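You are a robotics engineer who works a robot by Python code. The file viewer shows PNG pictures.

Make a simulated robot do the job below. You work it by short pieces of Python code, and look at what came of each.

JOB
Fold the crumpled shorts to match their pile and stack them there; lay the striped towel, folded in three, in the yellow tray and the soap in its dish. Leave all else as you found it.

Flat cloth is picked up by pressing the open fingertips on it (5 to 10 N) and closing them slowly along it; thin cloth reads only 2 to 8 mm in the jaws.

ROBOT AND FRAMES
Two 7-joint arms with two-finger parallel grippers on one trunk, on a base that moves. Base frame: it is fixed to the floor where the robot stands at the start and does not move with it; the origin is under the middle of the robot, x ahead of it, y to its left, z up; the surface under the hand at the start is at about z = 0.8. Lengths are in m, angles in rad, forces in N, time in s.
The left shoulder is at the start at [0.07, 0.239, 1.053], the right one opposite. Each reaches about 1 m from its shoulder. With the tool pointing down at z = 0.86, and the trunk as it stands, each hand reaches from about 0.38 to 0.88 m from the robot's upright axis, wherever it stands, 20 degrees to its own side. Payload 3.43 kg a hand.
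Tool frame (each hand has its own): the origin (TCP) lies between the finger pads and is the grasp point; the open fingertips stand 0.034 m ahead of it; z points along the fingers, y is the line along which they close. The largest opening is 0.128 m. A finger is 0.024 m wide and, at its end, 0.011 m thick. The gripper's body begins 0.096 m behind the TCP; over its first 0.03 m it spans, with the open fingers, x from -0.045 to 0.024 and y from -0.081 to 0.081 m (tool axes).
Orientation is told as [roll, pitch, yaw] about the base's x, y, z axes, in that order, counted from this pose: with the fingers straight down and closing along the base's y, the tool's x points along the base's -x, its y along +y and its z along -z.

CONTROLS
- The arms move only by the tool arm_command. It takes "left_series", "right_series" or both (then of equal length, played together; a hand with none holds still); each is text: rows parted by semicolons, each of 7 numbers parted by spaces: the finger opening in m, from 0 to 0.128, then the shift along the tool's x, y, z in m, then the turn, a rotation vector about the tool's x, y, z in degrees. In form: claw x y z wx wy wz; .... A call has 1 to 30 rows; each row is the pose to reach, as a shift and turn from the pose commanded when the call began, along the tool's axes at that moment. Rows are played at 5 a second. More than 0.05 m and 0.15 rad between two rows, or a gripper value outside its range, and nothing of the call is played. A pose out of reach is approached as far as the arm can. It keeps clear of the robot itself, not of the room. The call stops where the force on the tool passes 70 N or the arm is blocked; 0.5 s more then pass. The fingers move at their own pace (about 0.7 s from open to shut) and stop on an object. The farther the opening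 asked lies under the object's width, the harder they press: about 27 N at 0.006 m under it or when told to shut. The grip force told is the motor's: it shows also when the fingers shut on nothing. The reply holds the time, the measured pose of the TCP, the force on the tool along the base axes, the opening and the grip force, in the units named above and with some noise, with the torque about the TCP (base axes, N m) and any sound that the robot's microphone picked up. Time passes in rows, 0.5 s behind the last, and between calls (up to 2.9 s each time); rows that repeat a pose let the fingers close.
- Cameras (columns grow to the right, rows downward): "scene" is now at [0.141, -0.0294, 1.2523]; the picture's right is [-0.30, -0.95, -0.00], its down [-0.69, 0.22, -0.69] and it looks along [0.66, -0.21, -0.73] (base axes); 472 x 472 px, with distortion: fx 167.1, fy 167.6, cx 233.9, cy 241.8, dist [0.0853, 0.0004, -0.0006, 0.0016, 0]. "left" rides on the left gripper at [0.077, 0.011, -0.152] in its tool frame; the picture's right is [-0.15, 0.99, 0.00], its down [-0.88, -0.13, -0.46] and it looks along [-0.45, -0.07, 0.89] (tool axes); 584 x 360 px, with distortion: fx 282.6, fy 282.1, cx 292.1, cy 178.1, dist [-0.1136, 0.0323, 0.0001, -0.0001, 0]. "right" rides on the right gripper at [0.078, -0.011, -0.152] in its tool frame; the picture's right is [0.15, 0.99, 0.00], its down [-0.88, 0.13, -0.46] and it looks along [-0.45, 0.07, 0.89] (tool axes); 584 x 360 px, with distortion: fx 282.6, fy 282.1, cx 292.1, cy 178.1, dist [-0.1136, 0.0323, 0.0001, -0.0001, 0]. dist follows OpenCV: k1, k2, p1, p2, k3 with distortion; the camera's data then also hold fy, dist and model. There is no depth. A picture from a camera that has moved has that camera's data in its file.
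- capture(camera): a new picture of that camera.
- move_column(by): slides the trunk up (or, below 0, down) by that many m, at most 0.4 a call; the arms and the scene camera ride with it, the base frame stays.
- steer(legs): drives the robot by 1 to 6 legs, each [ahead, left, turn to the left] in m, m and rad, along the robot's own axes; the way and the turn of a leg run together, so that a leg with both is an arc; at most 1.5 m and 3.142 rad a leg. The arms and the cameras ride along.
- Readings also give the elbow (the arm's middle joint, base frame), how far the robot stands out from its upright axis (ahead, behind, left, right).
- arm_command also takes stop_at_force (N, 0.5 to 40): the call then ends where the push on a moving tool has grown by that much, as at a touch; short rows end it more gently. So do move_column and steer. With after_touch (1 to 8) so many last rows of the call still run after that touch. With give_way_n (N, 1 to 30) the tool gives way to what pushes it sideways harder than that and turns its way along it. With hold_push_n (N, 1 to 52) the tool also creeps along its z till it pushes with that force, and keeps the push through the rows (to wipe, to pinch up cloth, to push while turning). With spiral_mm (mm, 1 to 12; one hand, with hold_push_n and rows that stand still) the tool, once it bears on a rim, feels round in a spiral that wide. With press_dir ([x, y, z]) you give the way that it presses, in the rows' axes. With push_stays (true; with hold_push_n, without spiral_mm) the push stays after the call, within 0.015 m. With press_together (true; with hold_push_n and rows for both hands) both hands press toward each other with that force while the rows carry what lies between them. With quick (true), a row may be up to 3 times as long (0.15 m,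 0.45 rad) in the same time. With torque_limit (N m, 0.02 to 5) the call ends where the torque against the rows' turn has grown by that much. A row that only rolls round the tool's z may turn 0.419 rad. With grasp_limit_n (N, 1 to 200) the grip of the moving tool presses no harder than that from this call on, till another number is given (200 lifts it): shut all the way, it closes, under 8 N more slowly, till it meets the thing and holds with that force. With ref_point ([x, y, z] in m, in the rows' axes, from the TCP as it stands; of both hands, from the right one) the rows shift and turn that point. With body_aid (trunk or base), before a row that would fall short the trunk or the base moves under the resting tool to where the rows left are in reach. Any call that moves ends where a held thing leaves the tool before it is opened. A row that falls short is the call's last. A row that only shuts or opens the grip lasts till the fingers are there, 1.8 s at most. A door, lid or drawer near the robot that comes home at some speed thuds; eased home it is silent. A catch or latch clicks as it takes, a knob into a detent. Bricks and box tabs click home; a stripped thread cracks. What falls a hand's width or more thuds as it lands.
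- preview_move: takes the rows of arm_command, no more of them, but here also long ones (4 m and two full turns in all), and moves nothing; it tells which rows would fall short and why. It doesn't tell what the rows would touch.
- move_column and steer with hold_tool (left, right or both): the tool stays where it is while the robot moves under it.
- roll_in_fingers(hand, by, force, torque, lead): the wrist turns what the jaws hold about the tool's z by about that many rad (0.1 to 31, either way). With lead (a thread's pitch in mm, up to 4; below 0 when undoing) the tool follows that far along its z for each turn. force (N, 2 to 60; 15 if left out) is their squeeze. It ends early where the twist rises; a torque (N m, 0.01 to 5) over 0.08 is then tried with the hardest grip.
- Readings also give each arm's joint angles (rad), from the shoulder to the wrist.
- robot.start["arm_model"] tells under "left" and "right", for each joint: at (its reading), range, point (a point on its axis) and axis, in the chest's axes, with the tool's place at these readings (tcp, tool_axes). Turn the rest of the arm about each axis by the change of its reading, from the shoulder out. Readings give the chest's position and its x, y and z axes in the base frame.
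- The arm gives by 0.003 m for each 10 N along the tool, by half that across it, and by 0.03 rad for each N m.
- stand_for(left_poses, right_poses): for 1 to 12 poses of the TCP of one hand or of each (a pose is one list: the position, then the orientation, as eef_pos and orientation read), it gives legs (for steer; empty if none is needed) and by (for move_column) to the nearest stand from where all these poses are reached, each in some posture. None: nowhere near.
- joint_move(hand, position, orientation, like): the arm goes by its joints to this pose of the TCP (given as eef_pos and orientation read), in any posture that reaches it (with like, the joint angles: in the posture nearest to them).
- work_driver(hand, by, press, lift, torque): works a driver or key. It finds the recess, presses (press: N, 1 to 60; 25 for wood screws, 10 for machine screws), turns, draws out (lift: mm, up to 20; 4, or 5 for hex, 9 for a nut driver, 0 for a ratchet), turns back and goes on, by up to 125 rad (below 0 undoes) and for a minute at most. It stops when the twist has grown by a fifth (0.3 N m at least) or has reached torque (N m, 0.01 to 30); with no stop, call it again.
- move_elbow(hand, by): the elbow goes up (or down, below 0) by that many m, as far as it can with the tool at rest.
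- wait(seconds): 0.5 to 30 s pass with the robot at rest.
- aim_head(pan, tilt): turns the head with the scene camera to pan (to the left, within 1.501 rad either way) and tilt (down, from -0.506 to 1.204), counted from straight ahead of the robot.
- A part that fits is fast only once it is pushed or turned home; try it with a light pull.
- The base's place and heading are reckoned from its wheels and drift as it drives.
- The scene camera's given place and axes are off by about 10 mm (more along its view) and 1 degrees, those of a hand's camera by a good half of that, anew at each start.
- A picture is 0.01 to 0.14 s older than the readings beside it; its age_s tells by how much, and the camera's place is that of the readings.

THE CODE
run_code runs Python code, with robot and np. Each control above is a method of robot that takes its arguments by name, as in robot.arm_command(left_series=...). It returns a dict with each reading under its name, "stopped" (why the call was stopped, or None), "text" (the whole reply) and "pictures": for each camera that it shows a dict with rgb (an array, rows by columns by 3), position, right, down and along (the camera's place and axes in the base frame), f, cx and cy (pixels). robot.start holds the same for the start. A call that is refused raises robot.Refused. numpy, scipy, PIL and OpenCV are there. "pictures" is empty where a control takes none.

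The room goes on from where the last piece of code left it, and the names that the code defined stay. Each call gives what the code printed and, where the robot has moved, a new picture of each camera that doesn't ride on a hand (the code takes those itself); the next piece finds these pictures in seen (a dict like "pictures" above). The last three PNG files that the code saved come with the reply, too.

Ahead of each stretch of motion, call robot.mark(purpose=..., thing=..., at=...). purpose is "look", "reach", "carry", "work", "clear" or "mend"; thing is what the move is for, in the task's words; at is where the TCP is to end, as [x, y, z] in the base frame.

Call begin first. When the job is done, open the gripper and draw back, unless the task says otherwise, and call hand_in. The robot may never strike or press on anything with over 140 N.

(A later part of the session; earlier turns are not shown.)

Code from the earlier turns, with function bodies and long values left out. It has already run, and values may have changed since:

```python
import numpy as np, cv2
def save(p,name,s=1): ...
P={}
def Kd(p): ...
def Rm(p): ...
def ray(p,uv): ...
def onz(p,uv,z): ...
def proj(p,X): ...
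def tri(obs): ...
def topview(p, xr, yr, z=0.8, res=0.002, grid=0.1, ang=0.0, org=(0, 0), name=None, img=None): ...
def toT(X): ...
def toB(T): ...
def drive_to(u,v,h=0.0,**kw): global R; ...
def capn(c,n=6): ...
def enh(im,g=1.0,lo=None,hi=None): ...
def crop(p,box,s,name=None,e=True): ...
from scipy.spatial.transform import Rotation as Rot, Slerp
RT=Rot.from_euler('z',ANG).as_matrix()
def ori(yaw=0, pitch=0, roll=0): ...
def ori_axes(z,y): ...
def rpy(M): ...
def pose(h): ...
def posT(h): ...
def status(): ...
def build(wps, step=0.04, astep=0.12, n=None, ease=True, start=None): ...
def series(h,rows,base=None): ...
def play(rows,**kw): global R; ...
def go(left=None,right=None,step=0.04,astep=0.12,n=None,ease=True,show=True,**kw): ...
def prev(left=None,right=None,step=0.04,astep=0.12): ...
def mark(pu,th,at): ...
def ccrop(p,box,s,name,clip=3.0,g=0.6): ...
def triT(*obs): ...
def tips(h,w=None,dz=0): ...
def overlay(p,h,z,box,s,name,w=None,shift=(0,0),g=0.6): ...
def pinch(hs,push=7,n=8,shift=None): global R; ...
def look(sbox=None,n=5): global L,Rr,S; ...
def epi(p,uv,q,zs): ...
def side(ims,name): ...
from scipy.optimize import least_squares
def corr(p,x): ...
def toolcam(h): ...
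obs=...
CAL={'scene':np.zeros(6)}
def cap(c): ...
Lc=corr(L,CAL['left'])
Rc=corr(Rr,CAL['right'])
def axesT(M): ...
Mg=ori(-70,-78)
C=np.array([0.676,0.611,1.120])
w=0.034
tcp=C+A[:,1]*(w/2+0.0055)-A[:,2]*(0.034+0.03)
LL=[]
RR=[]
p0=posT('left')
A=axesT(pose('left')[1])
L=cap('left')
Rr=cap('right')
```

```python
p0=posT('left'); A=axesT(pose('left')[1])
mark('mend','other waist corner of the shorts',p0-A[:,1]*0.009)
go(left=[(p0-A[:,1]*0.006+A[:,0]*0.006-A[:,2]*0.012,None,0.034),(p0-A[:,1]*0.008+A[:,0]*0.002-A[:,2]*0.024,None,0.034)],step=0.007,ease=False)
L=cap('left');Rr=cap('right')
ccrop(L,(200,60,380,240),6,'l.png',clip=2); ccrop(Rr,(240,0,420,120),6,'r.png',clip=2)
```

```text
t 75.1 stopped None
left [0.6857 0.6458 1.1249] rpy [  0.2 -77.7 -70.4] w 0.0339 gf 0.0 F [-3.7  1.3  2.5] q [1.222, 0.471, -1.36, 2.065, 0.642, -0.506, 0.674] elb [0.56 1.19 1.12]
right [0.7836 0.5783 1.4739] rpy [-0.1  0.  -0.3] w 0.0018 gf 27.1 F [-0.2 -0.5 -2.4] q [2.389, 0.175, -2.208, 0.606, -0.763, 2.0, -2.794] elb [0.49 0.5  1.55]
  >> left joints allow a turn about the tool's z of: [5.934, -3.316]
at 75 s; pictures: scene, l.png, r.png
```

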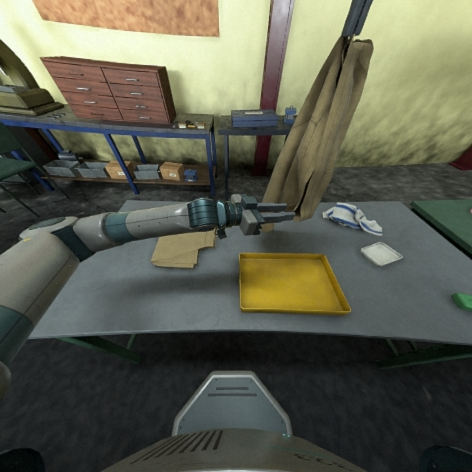

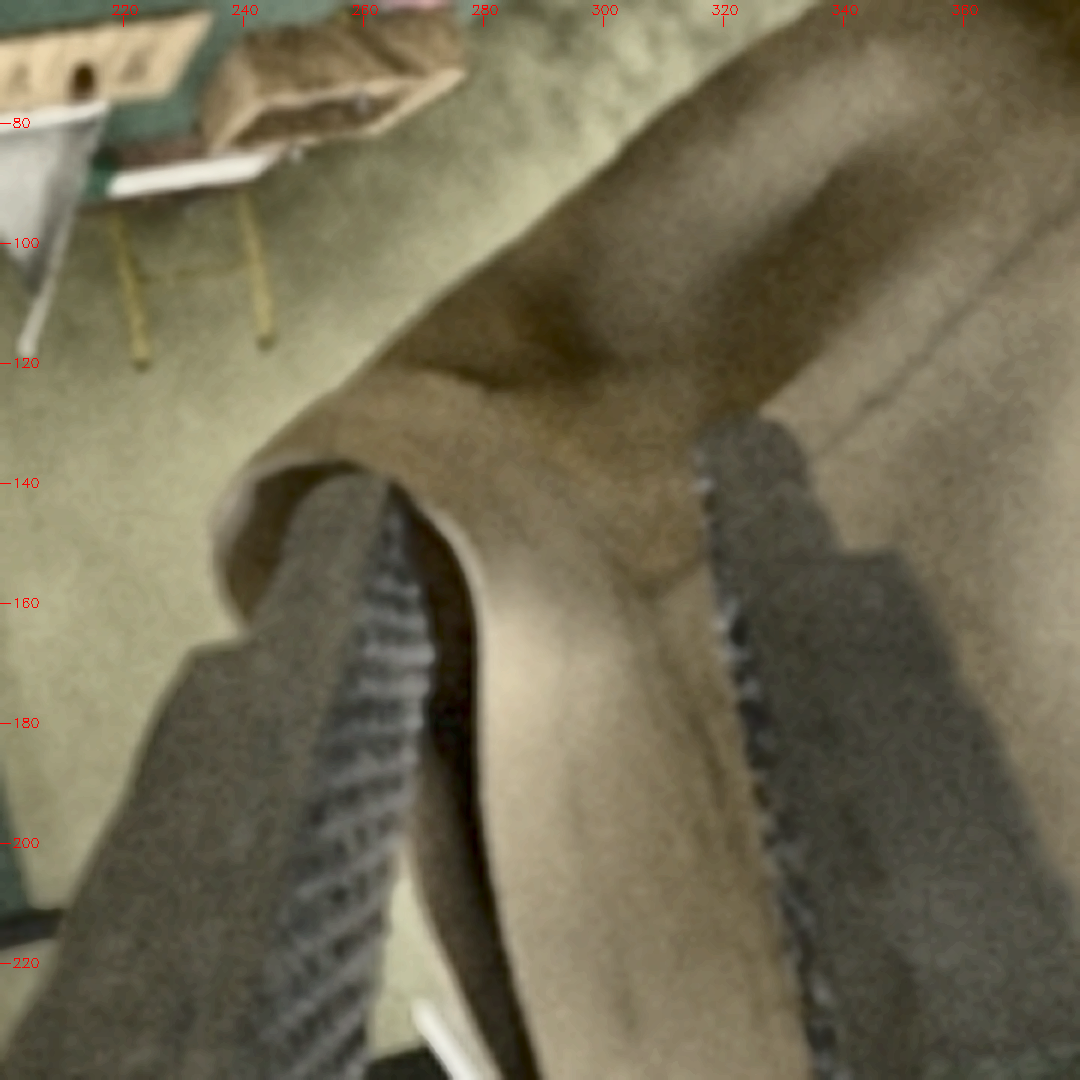

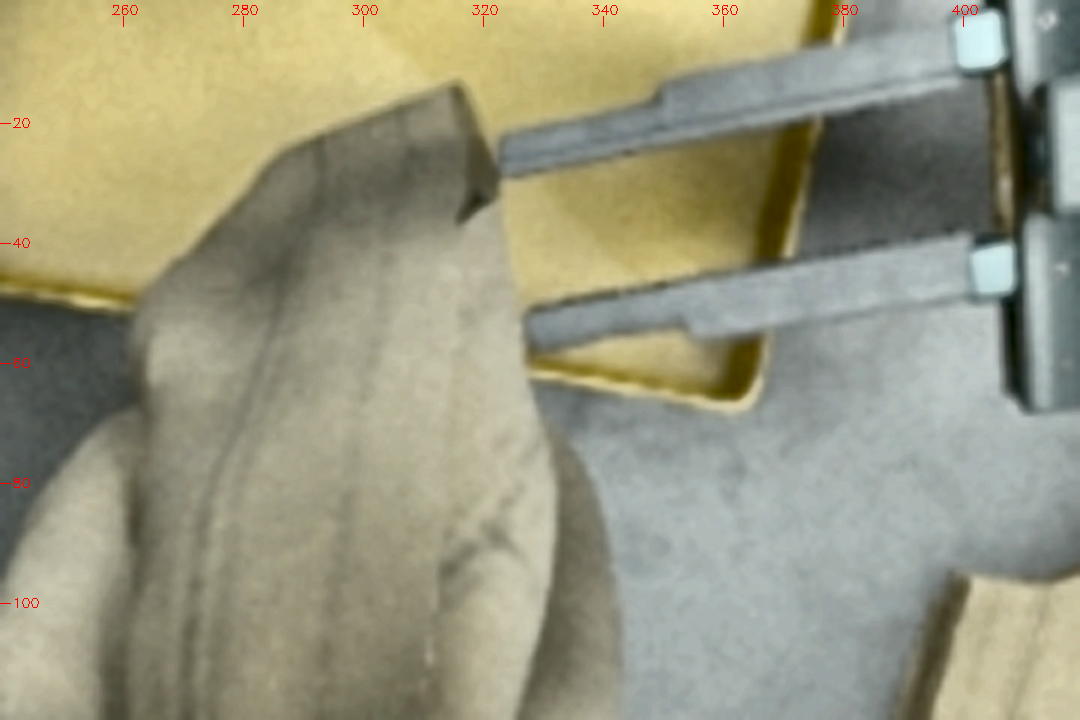

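```python
p0=posT('left'); A=axesT(pose('left')[1])
go(left=[(p0-A[:,0]*0.008-A[:,2]*0.005+A[:,1]*0.001,None,0.034),(p0-A[:,0]*0.010+A[:,2]*0.022+A[:,1]*0.001,None,0.034)],step=0.007,ease=False)
L=cap('left');Rr=cap('right')
ccrop(L,(200,60,380,240),6,'l.png',clip=2); ccrop(Rr,(240,0,420,120),6,'r.png',clip=2)
```

```text
t 80.1 stopped None
left [0.6948 0.6233 1.1297] rpy [  0.1 -77.7 -70.4] w 0.0339 gf 0.0 F [-4.6  2.2  2.6] q [1.237, 0.415, -1.36, 2.012, 0.651, -0.511, 0.67] elb [0.57 1.17 1.13]
right [0.7838 0.578  1.4738] rpy [-0.1  0.  -0.3] w 0.0018 gf 27.2 F [ 0.7 -0.3 -1.8] q [2.389, 0.176, -2.208, 0.606, -0.763, 2.0, -2.794] elb [0.49 0.5  1.55]
  >> left joints allow a turn about the tool's z of: [5.934, -3.316]
at 80 s; pictures: scene, l.png, r.png
```

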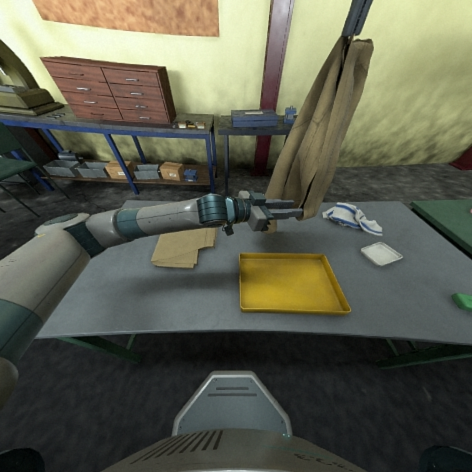

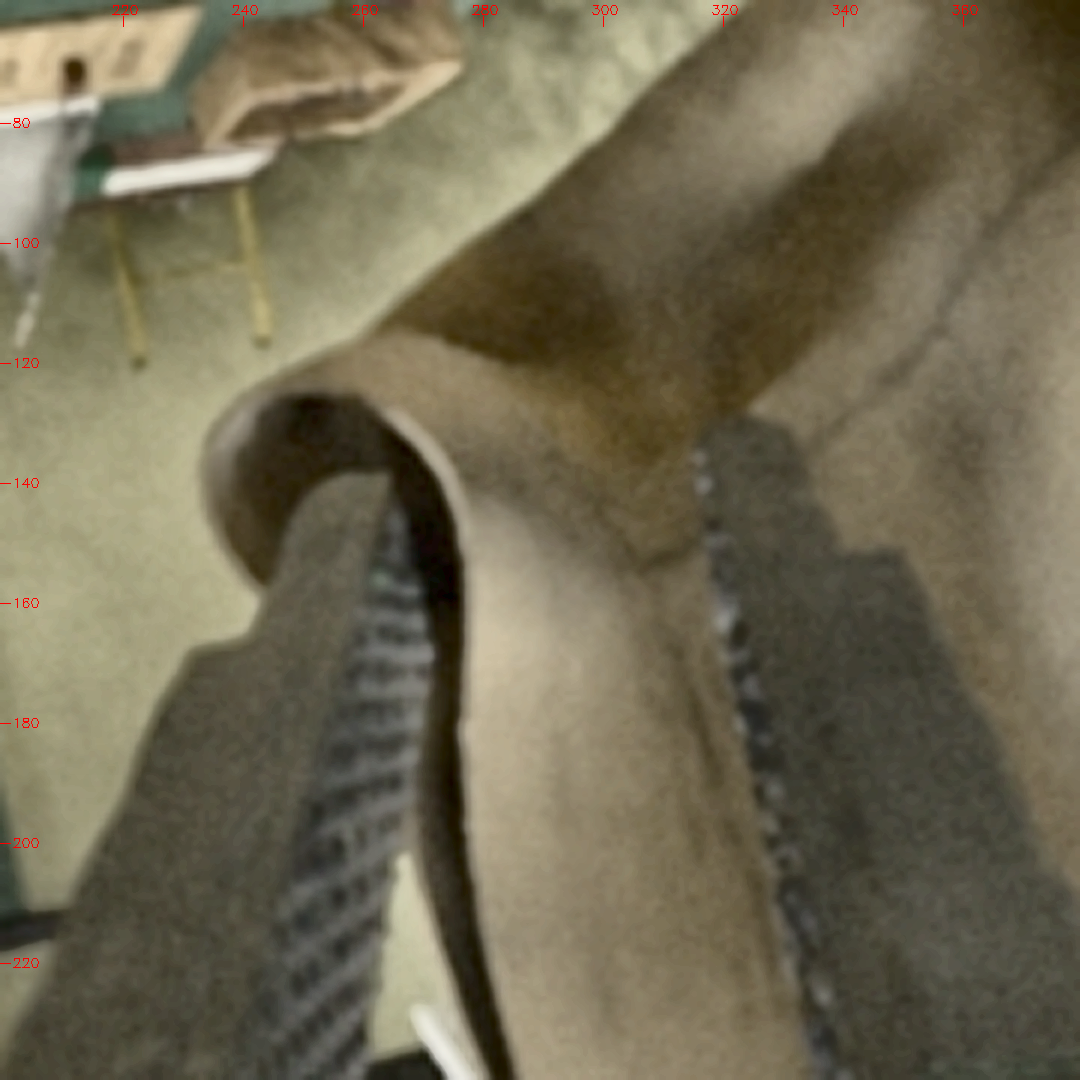

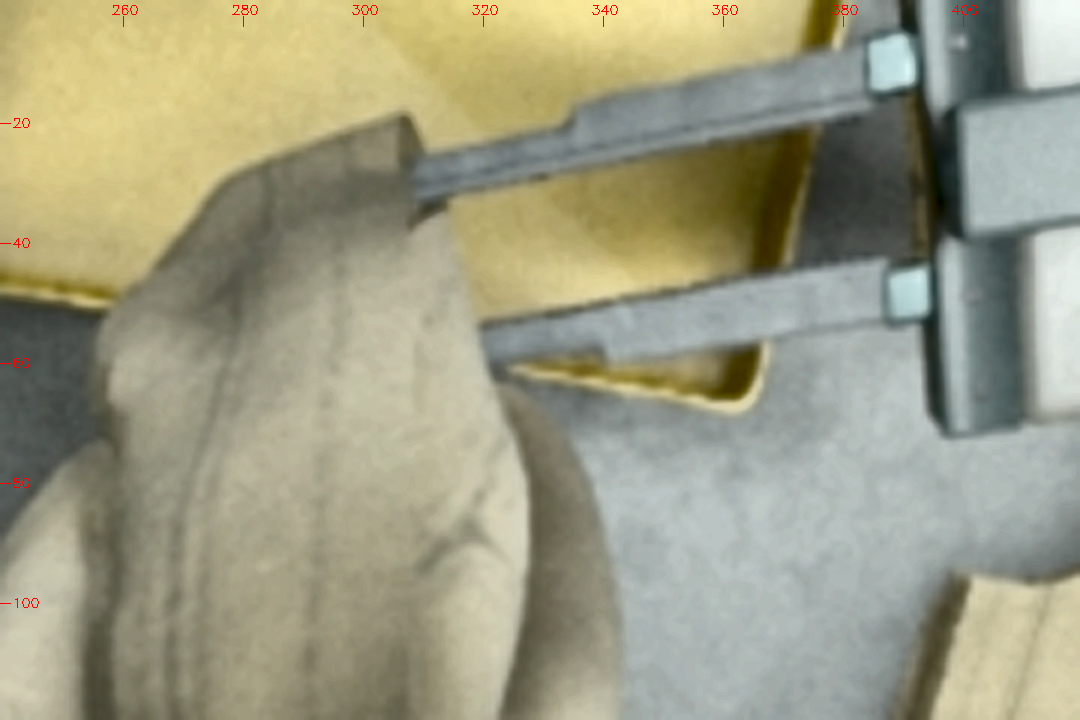

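```python
p0=posT('left'); A=axesT(pose('left')[1])
go(left=[(p0+A[:,0]*0.006+A[:,2]*0.006+A[:,1]*0.002,None,0.034)],n=4,ease=False)
L=cap('left');Rr=cap('right')
ccrop(L,(200,60,380,240),6,'l.png',clip=2); ccrop(Rr,(240,0,420,120),6,'r.png',clip=2)
```

```text
t 82.3 stopped None
left [0.6981 0.6204 1.1224] rpy [  0.3 -77.7 -70.5] w 0.0339 gf 0.0 F [-4.1  2.1  2.7] q [1.227, 0.407, -1.365, 1.995, 0.644, -0.499, 0.661] elb [0.57 1.17 1.12]
right [0.7836 0.5782 1.4739] rpy [-0.1  0.  -0.3] w 0.0018 gf 27.0 F [ 0.4 -0.1 -2.3] q [2.389, 0.176, -2.208, 0.606, -0.761, 2.0, -2.794] elb [0.49 0.5  1.55]
  >> left joints allow a turn about the tool's z of: [5.934, -3.316]
at 83 s; pictures: scene, l.png, r.png
```

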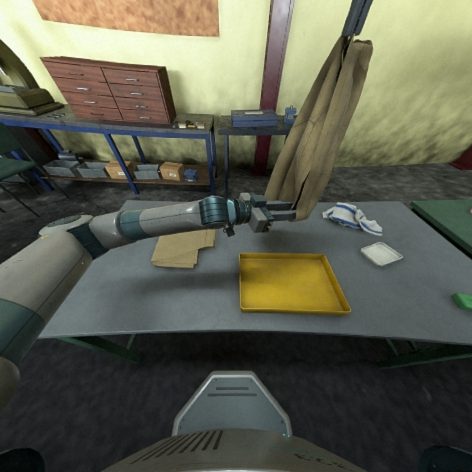

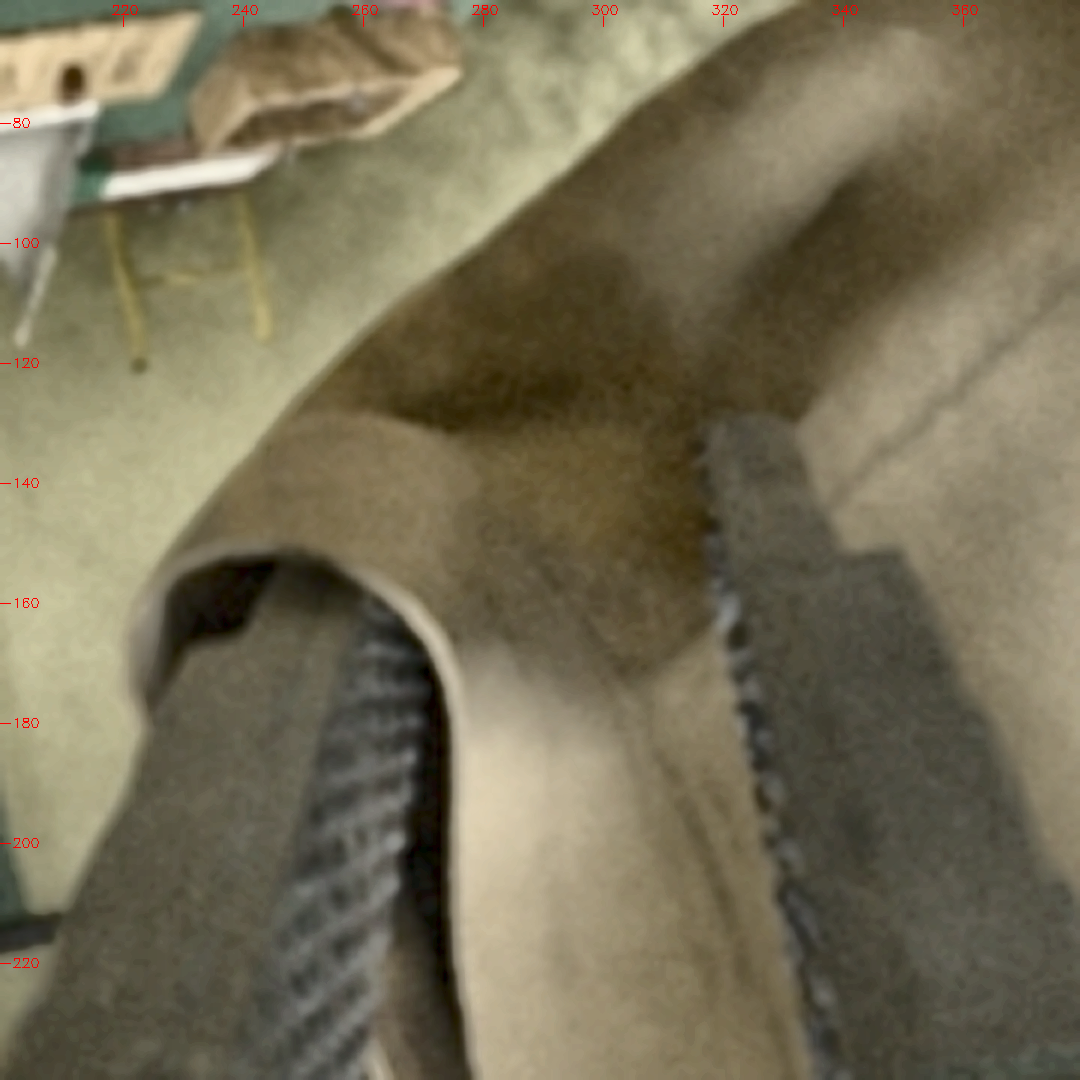

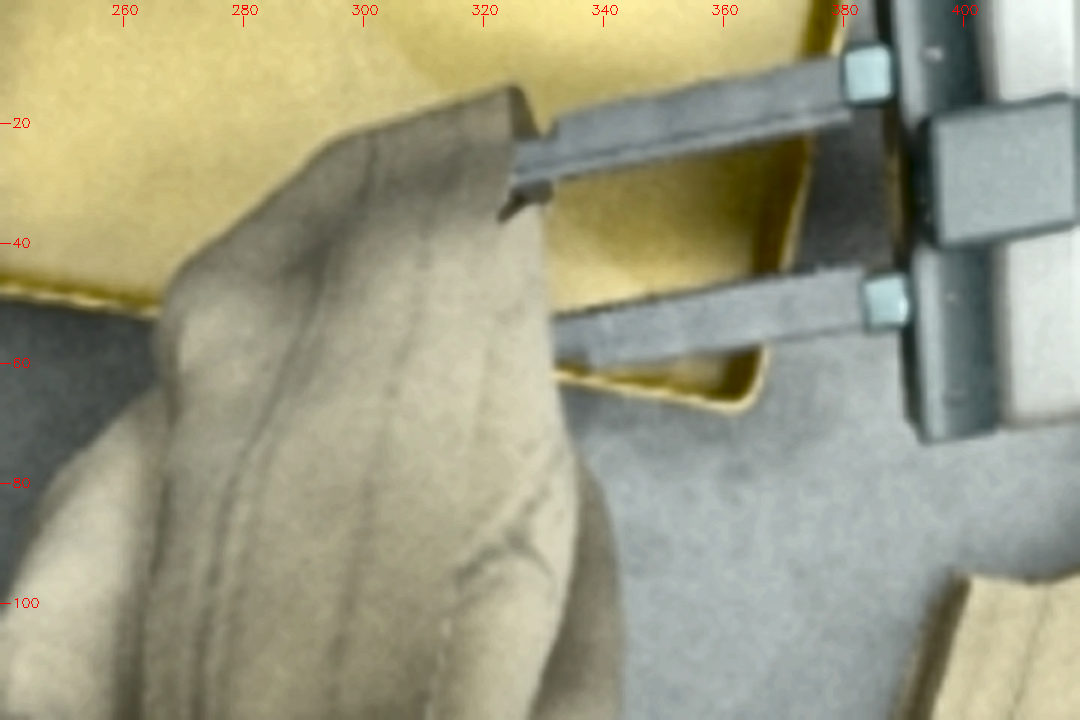

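```python
p0=posT('left'); A=axesT(pose('left')[1])
mark('reach','other waist corner of the shorts',p0-A[:,0]*0.011)
go(left=[(p0-A[:,0]*0.011+A[:,2]*0.003-A[:,1]*0.003,None,0.030),(p0-A[:,0]*0.012+A[:,2]*0.003-A[:,1]*0.012,None,0.0),(None,None,0.0)],n=7,ease=False)
L=cap('left');Rr=cap('right')
ccrop(L,(200,60,380,240),6,'l.png',clip=2); ccrop(Rr,(240,0,420,120),6,'r.png',clip=2)
```

```text
t 84.6 stopped None
left [0.6884 0.6107 1.1338] rpy [ -1.  -77.6 -69.3] w 0.0021 gf 26.9 F [-3.6  1.7  2.8] q [1.23, 0.382, -1.347, 2.014, 0.634, -0.548, 0.686] elb [0.57 1.16 1.12]
right [0.7835 0.5779 1.4738] rpy [-0.1  0.1 -0.3] w 0.0018 gf 26.8 F [ 0.7  0.1 -2.3] q [2.391, 0.178, -2.208, 0.613, -0.761, 1.997, -2.793] elb [0.49 0.5  1.55]
  >> left joints allow a turn about the tool's z of: [5.934, -3.316]
at 85 s; pictures: scene, l.png, r.png
```

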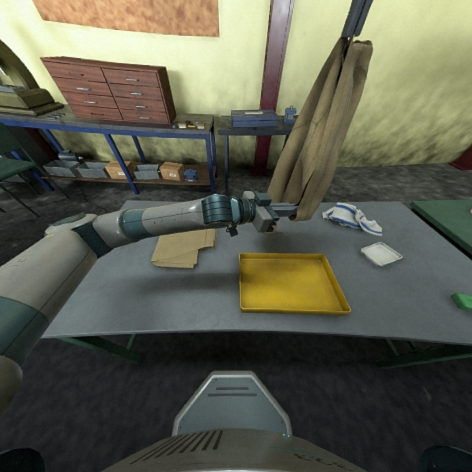

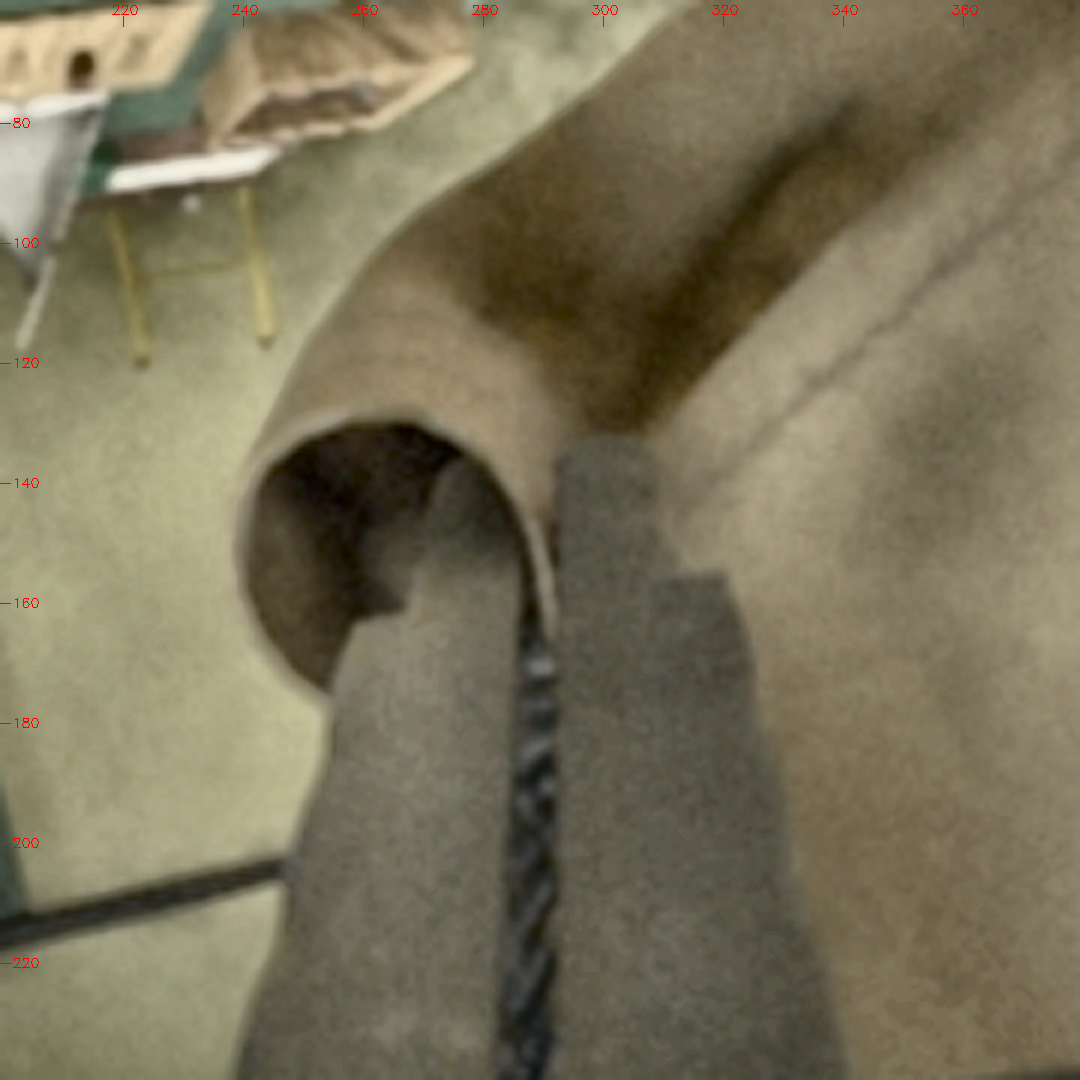

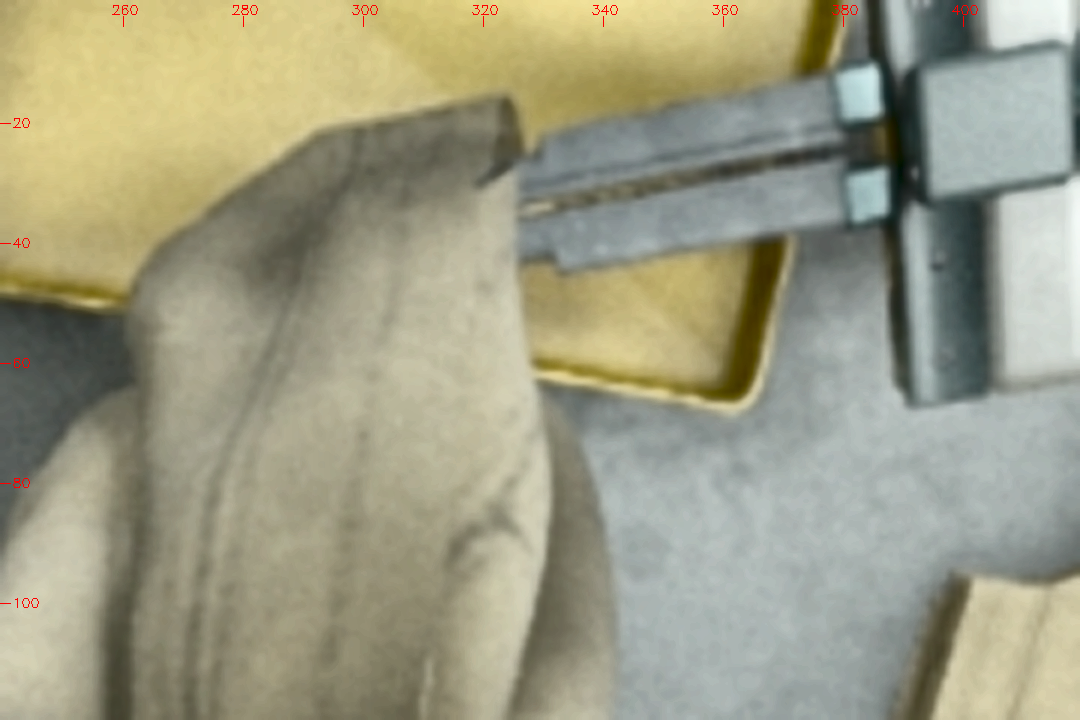

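```python
mark('work','crumpled shorts',[0.80,0.80,1.55])
R=robot.move_column(by=0.15); status()
WL=[([0.73,0.81,1.43],ori(-55,-40),0),([0.78,0.80,1.55],ori(-30,-5),0)]
WR=[([0.76,0.54,1.52],ori(0,0),0),([0.69,0.56,1.36],ori(10,-20),0)]
prev(left=WL,right=WR)
prev(left=WL+[(None,),(None,)],right=WR+[([0.65,0.52,1.25],ori(40,-50),0.07),([0.64,0.53,1.2],ori(60,-75),0.07)])
```

```text
t 87.5 stopped None
left [0.6891 0.6105 1.2828] rpy [ -1.2 -77.6 -69.2] w 0.0021 gf 26.9 F [-4.1  1.2  2.6] q [1.23, 0.384, -1.349, 2.014, 0.63, -0.546, 0.689] elb [0.57 1.16 1.27]
right [0.7844 0.5778 1.6236] rpy [-0.1  0.1 -0.3] w 0.0018 gf 26.7 F [-0.2 -0.1 -2.9] q [2.395, 0.176, -2.224, 0.614, -0.749, 1.991, -2.794] elb [0.49 0.5  1.7 ]
rows 15 every row is in reach
rows 25 right hand would fall short: row 23, 24, 25 (row 23: joint 3, 7 at its end (1 is at the shoulder); short by 0.007 m and 0.087 rad; another posture of the arm reaches the last pose; with body_aid the robot looks for a place from which the rows are in reach)
at 88 s; pictures: scene
```

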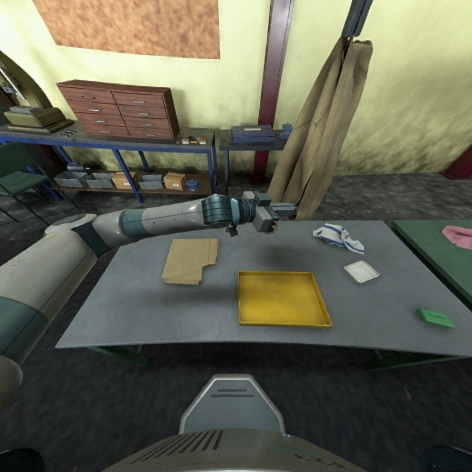

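```python
WL=[([0.76,0.81,1.43],ori(-60,-40),0),([0.84,0.80,1.55],ori(-50,-10),0)]
WR=[([0.77,0.54,1.52],ori(0,0),0),([0.72,0.58,1.36],ori(0,-20),0)]
for yaw,pit in [(30,-65),(40,-65),(45,-75),(20,-75)]:
    M=ori(yaw,pit); A=axesT(M); c=np.array([0.75,0.72,1.16])
    print(yaw,pit); prev(left=WL+[(None,),(None,)],right=WR+[(c-A[:,2]*0.13,M,0.07),(c,M,0.07)])
```

```text
30 -65
rows 24 right hand would fall short: row 18, 19, 20, 21 (row 18: joint 4 at its end (1 is at the shoulder); short by 0.014 m and 0.07 rad; another posture of the arm reaches the last pose; with body_aid the robot looks for a place from which the rows are in reach)
40 -65
rows 25 every row is in reach
45 -75
rows 27 every row is in reach
20 -75
rows 25 right hand would fall short: row 17, 18, 19, 20, 21, 22, 23, 24, 25 (row 17: joint 4 at its end (1 is at the shoulder); short by 0.006 m and 0.035 rad; another posture of the arm reaches the last pose; with body_aid the robot looks for a place from which the rows are in reach)
at 90 s; pictures: scene
```

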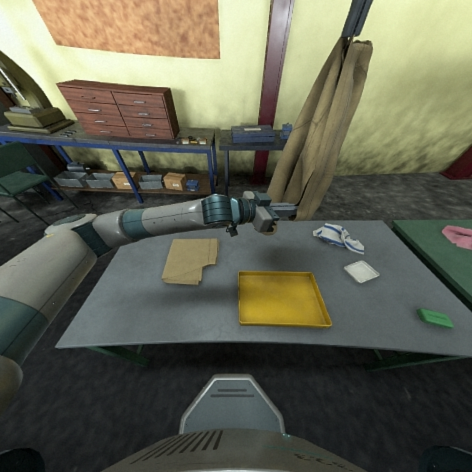

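```python
mark('work','crumpled shorts',[0.84,0.80,1.55])
WR=[([0.77,0.55,1.53],ori(0,0),0),([0.73,0.59,1.37],ori(10,-20),0)]
go(left=WL,right=WR,step=0.03,astep=0.1)
look((120,60,380,320),n=1)
```

```text
t 93.5 stopped None
left [0.8378 0.8006 1.5511] rpy [  0.3 -10.2 -49.9] w 0.0021 gf 26.8 F [-0.6 -0.8 -1.3] q [2.143, -0.003, -1.634, 0.585, 1.993, -1.826, -0.201] elb [0.55 0.99 1.63]
right [0.7288 0.5891 1.3704] rpy [  0.5 -20.1  10. ] w 0.0018 gf 27.2 F [-0.4 -0.7  0.7] q [2.381, 0.661, -2.159, 1.923, -1.278, 1.127, -2.217] elb [0.44 0.31 1.65]
  >> left joints allow a turn about the tool's z of: [2.793, -3.316]
  >> right joints allow a turn about the tool's z of: [5.411, -0.698]
at 94 s; pictures: scene, l.png, r.png, s.png
```

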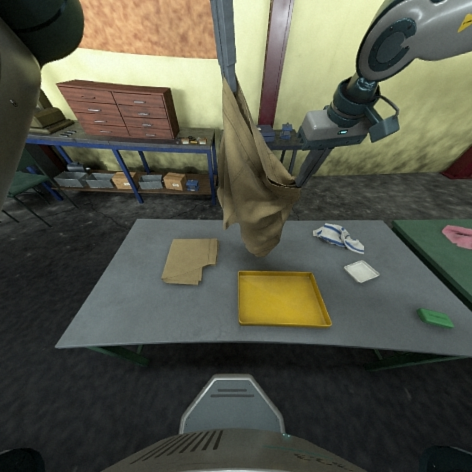

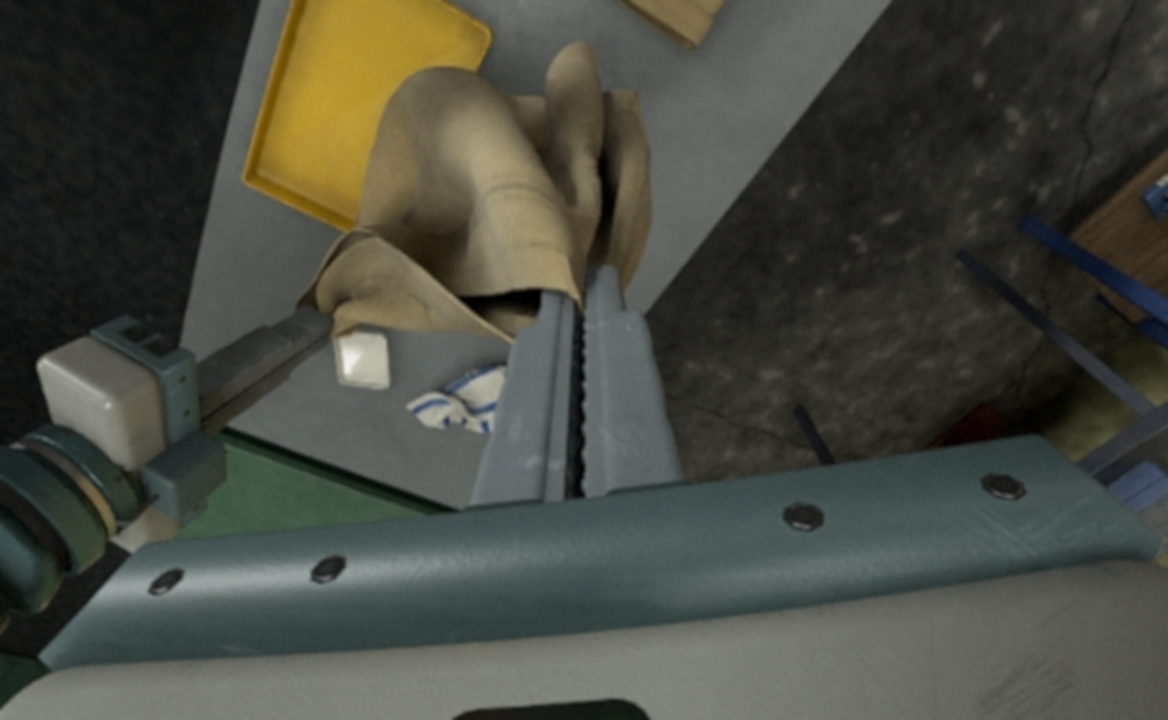

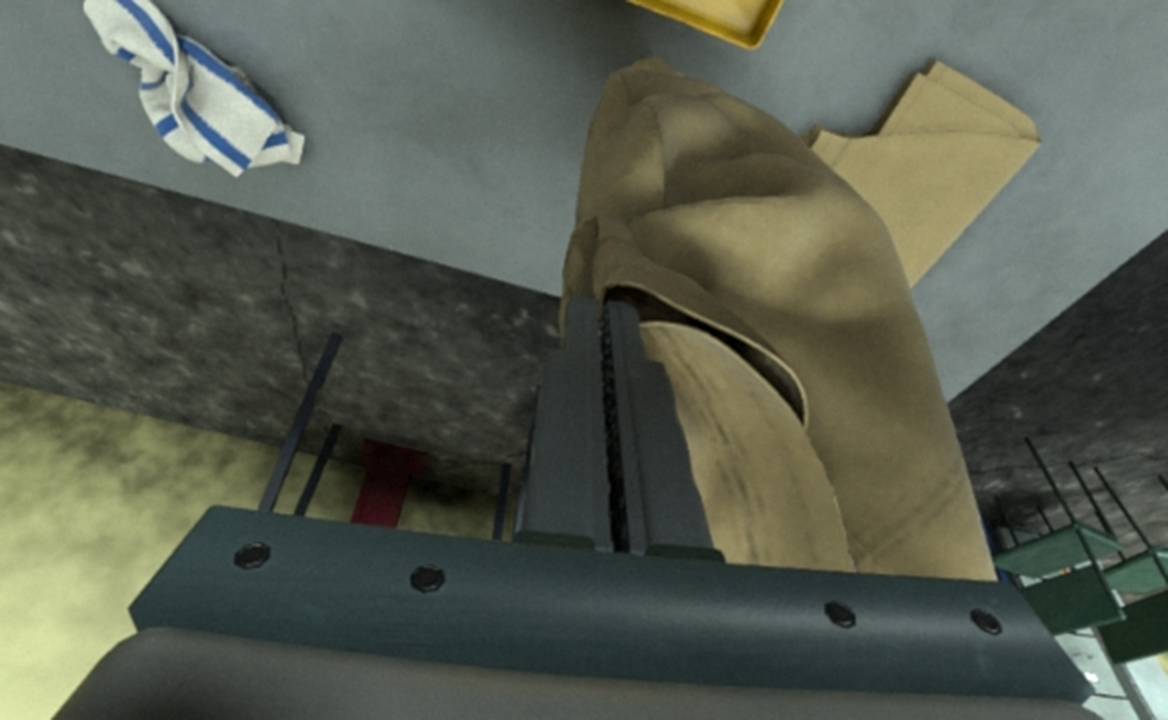

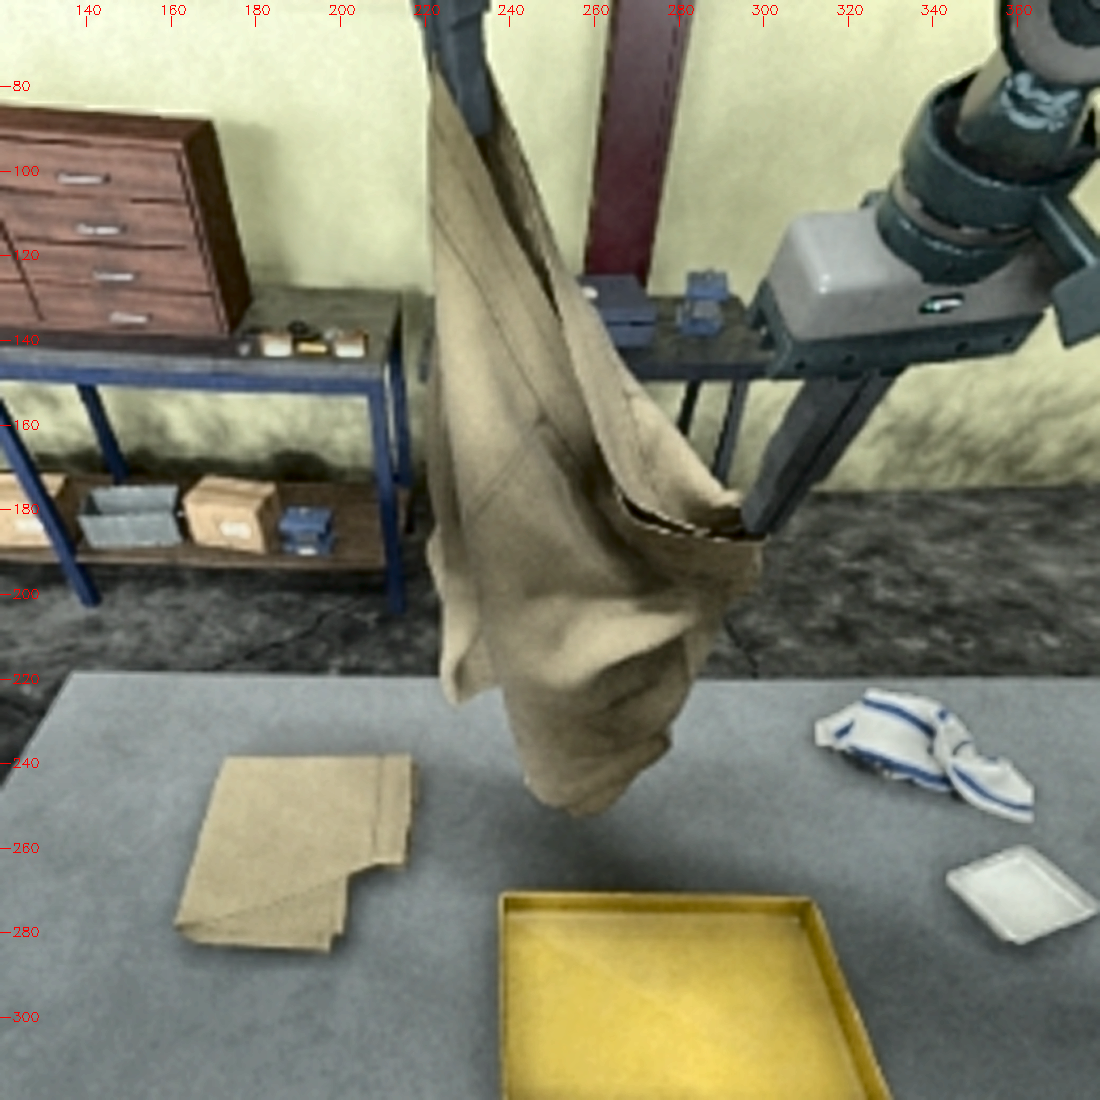

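```python
mark('clear','crumpled shorts',[0.66,0.60,1.23])
go(right=[([0.755,0.66,1.27],ori(20,-35),0.0)],step=0.025,astep=0.08,show=False)
M=ori(45,-70)
go(right=[([0.753,0.658,1.27],ori(20,-35),0.05),([0.70,0.61,1.27],ori(32,-50),0.08),([0.65,0.59,1.22],M,0.08)],step=0.02,astep=0.08)
R=robot.wait(seconds=2)
look((120,60,380,320),n=1)
```

```text
t 99.2 stopped None
left [0.8385 0.8002 1.5502] rpy [  0.2 -10.2 -49.9] w 0.0021 gf 27.1 F [-0.5 -0.5 -2. ] q [2.142, -0.009, -1.635, 0.571, 1.991, -1.829, -0.209] elb [0.55 0.99 1.63]
right [0.651  0.5912 1.2199] rpy [ -0.5 -69.5  45.2] w 0.0801 gf 0.1 F [-1.7 -0.6  2.1] q [1.307, 1.293, -1.625, 2.431, -2.857, 0.424, -2.049] elb [0.33 0.15 1.36]
  >> right joints allow a turn about the tool's z of: [6.283, -0.873]
at 102 s; pictures: scene, l.png, r.png, s.png
```

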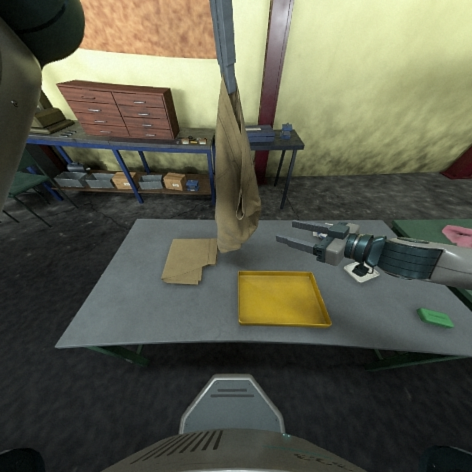

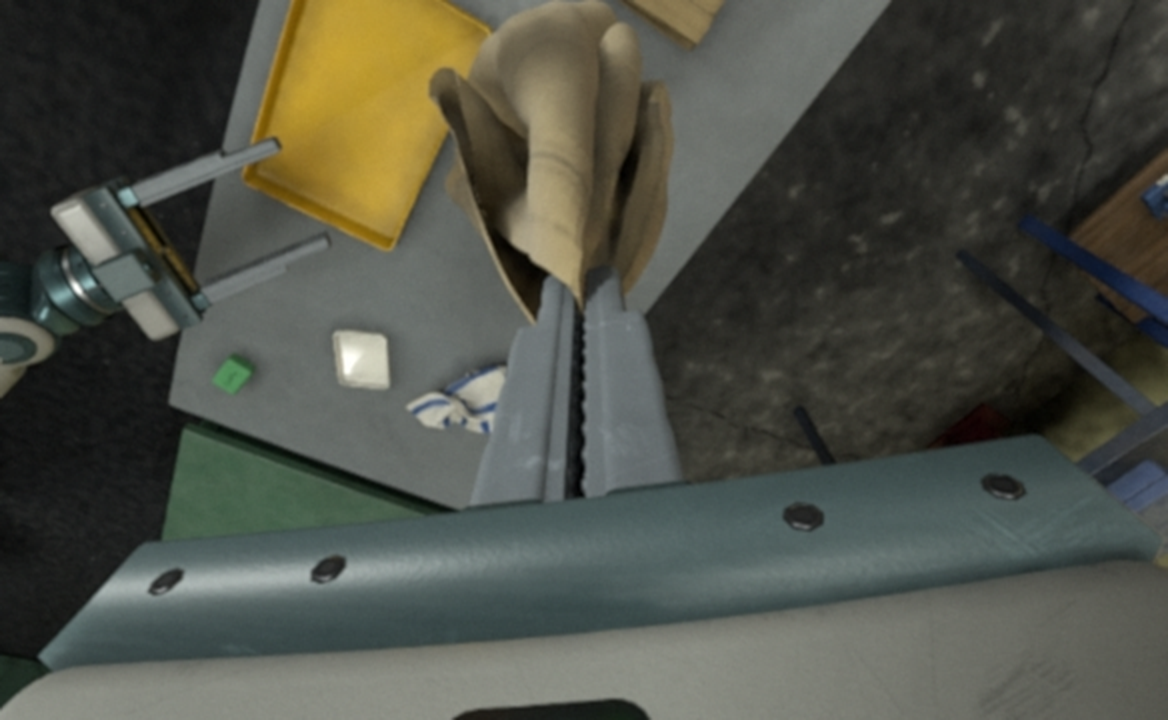

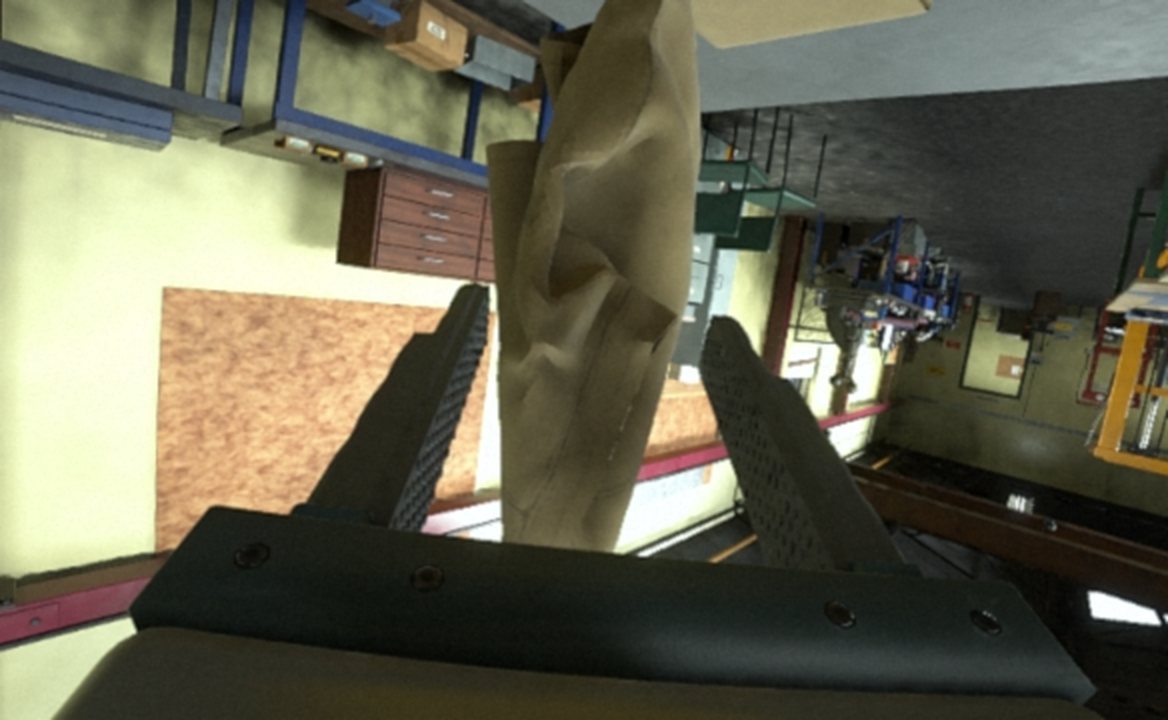

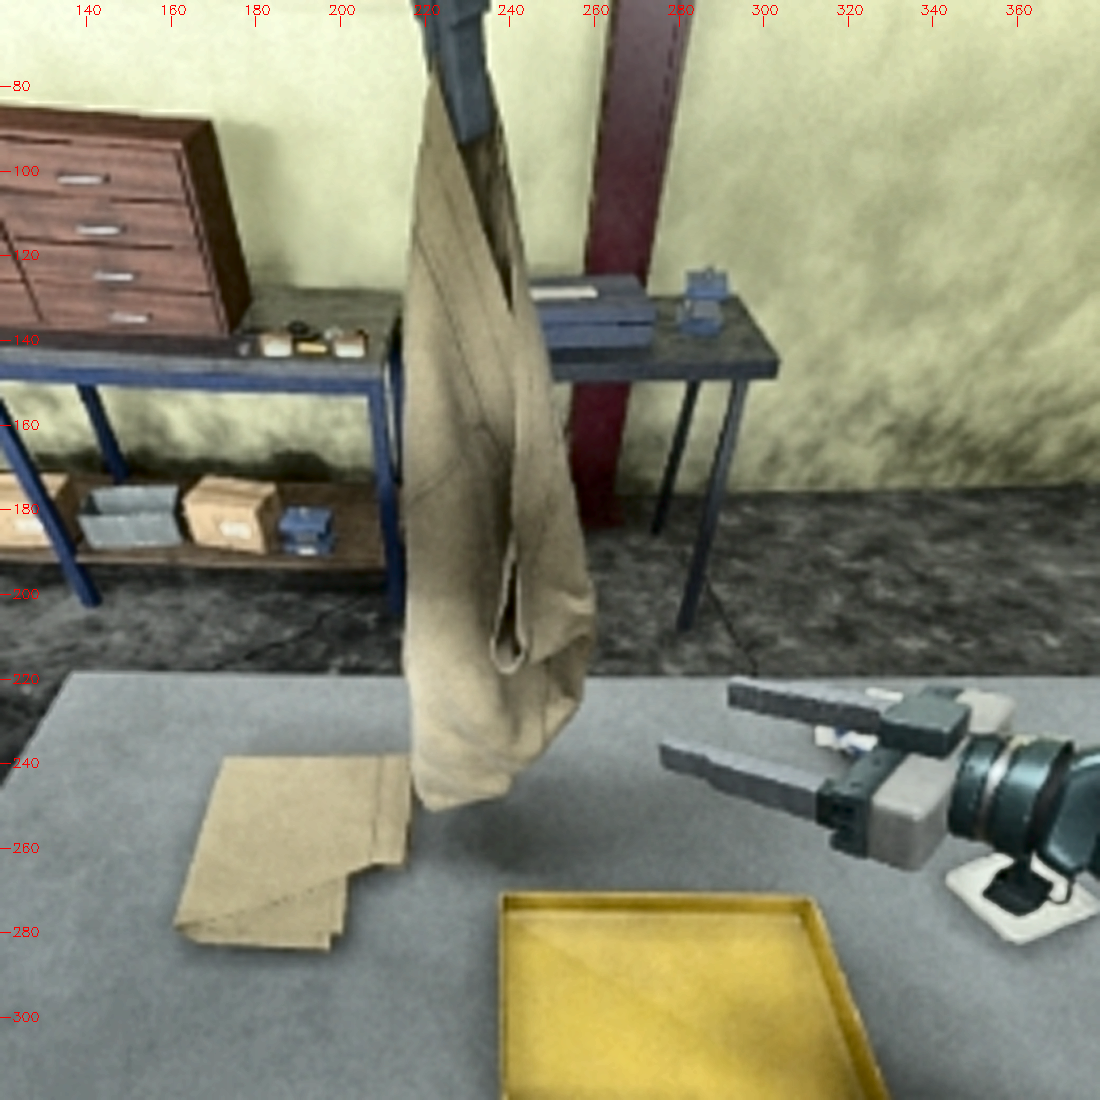

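```python
S=cap('scene');L=cap('left');Rr=cap('right')
ccrop(Rr,(230,0,370,280),4,'r.png',clip=3); ccrop(L,(190,0,350,170),6,'l.png',clip=3); ccrop(S,(200,140,280,260),9,'s.png',clip=3)
print(triT((Rr,(338,157)),(S,(239,218))),triT((Rr,(338,157)),(L,(219,38))))
```

```text
(array([0.7346, 0.7652, 1.1962]), array([0.0073, 0.0073])) (array([0.7394, 0.7561, 1.2016]), array([0.0038, 0.0038]))
at 105 s; pictures: r.png, l.png, s.png
```

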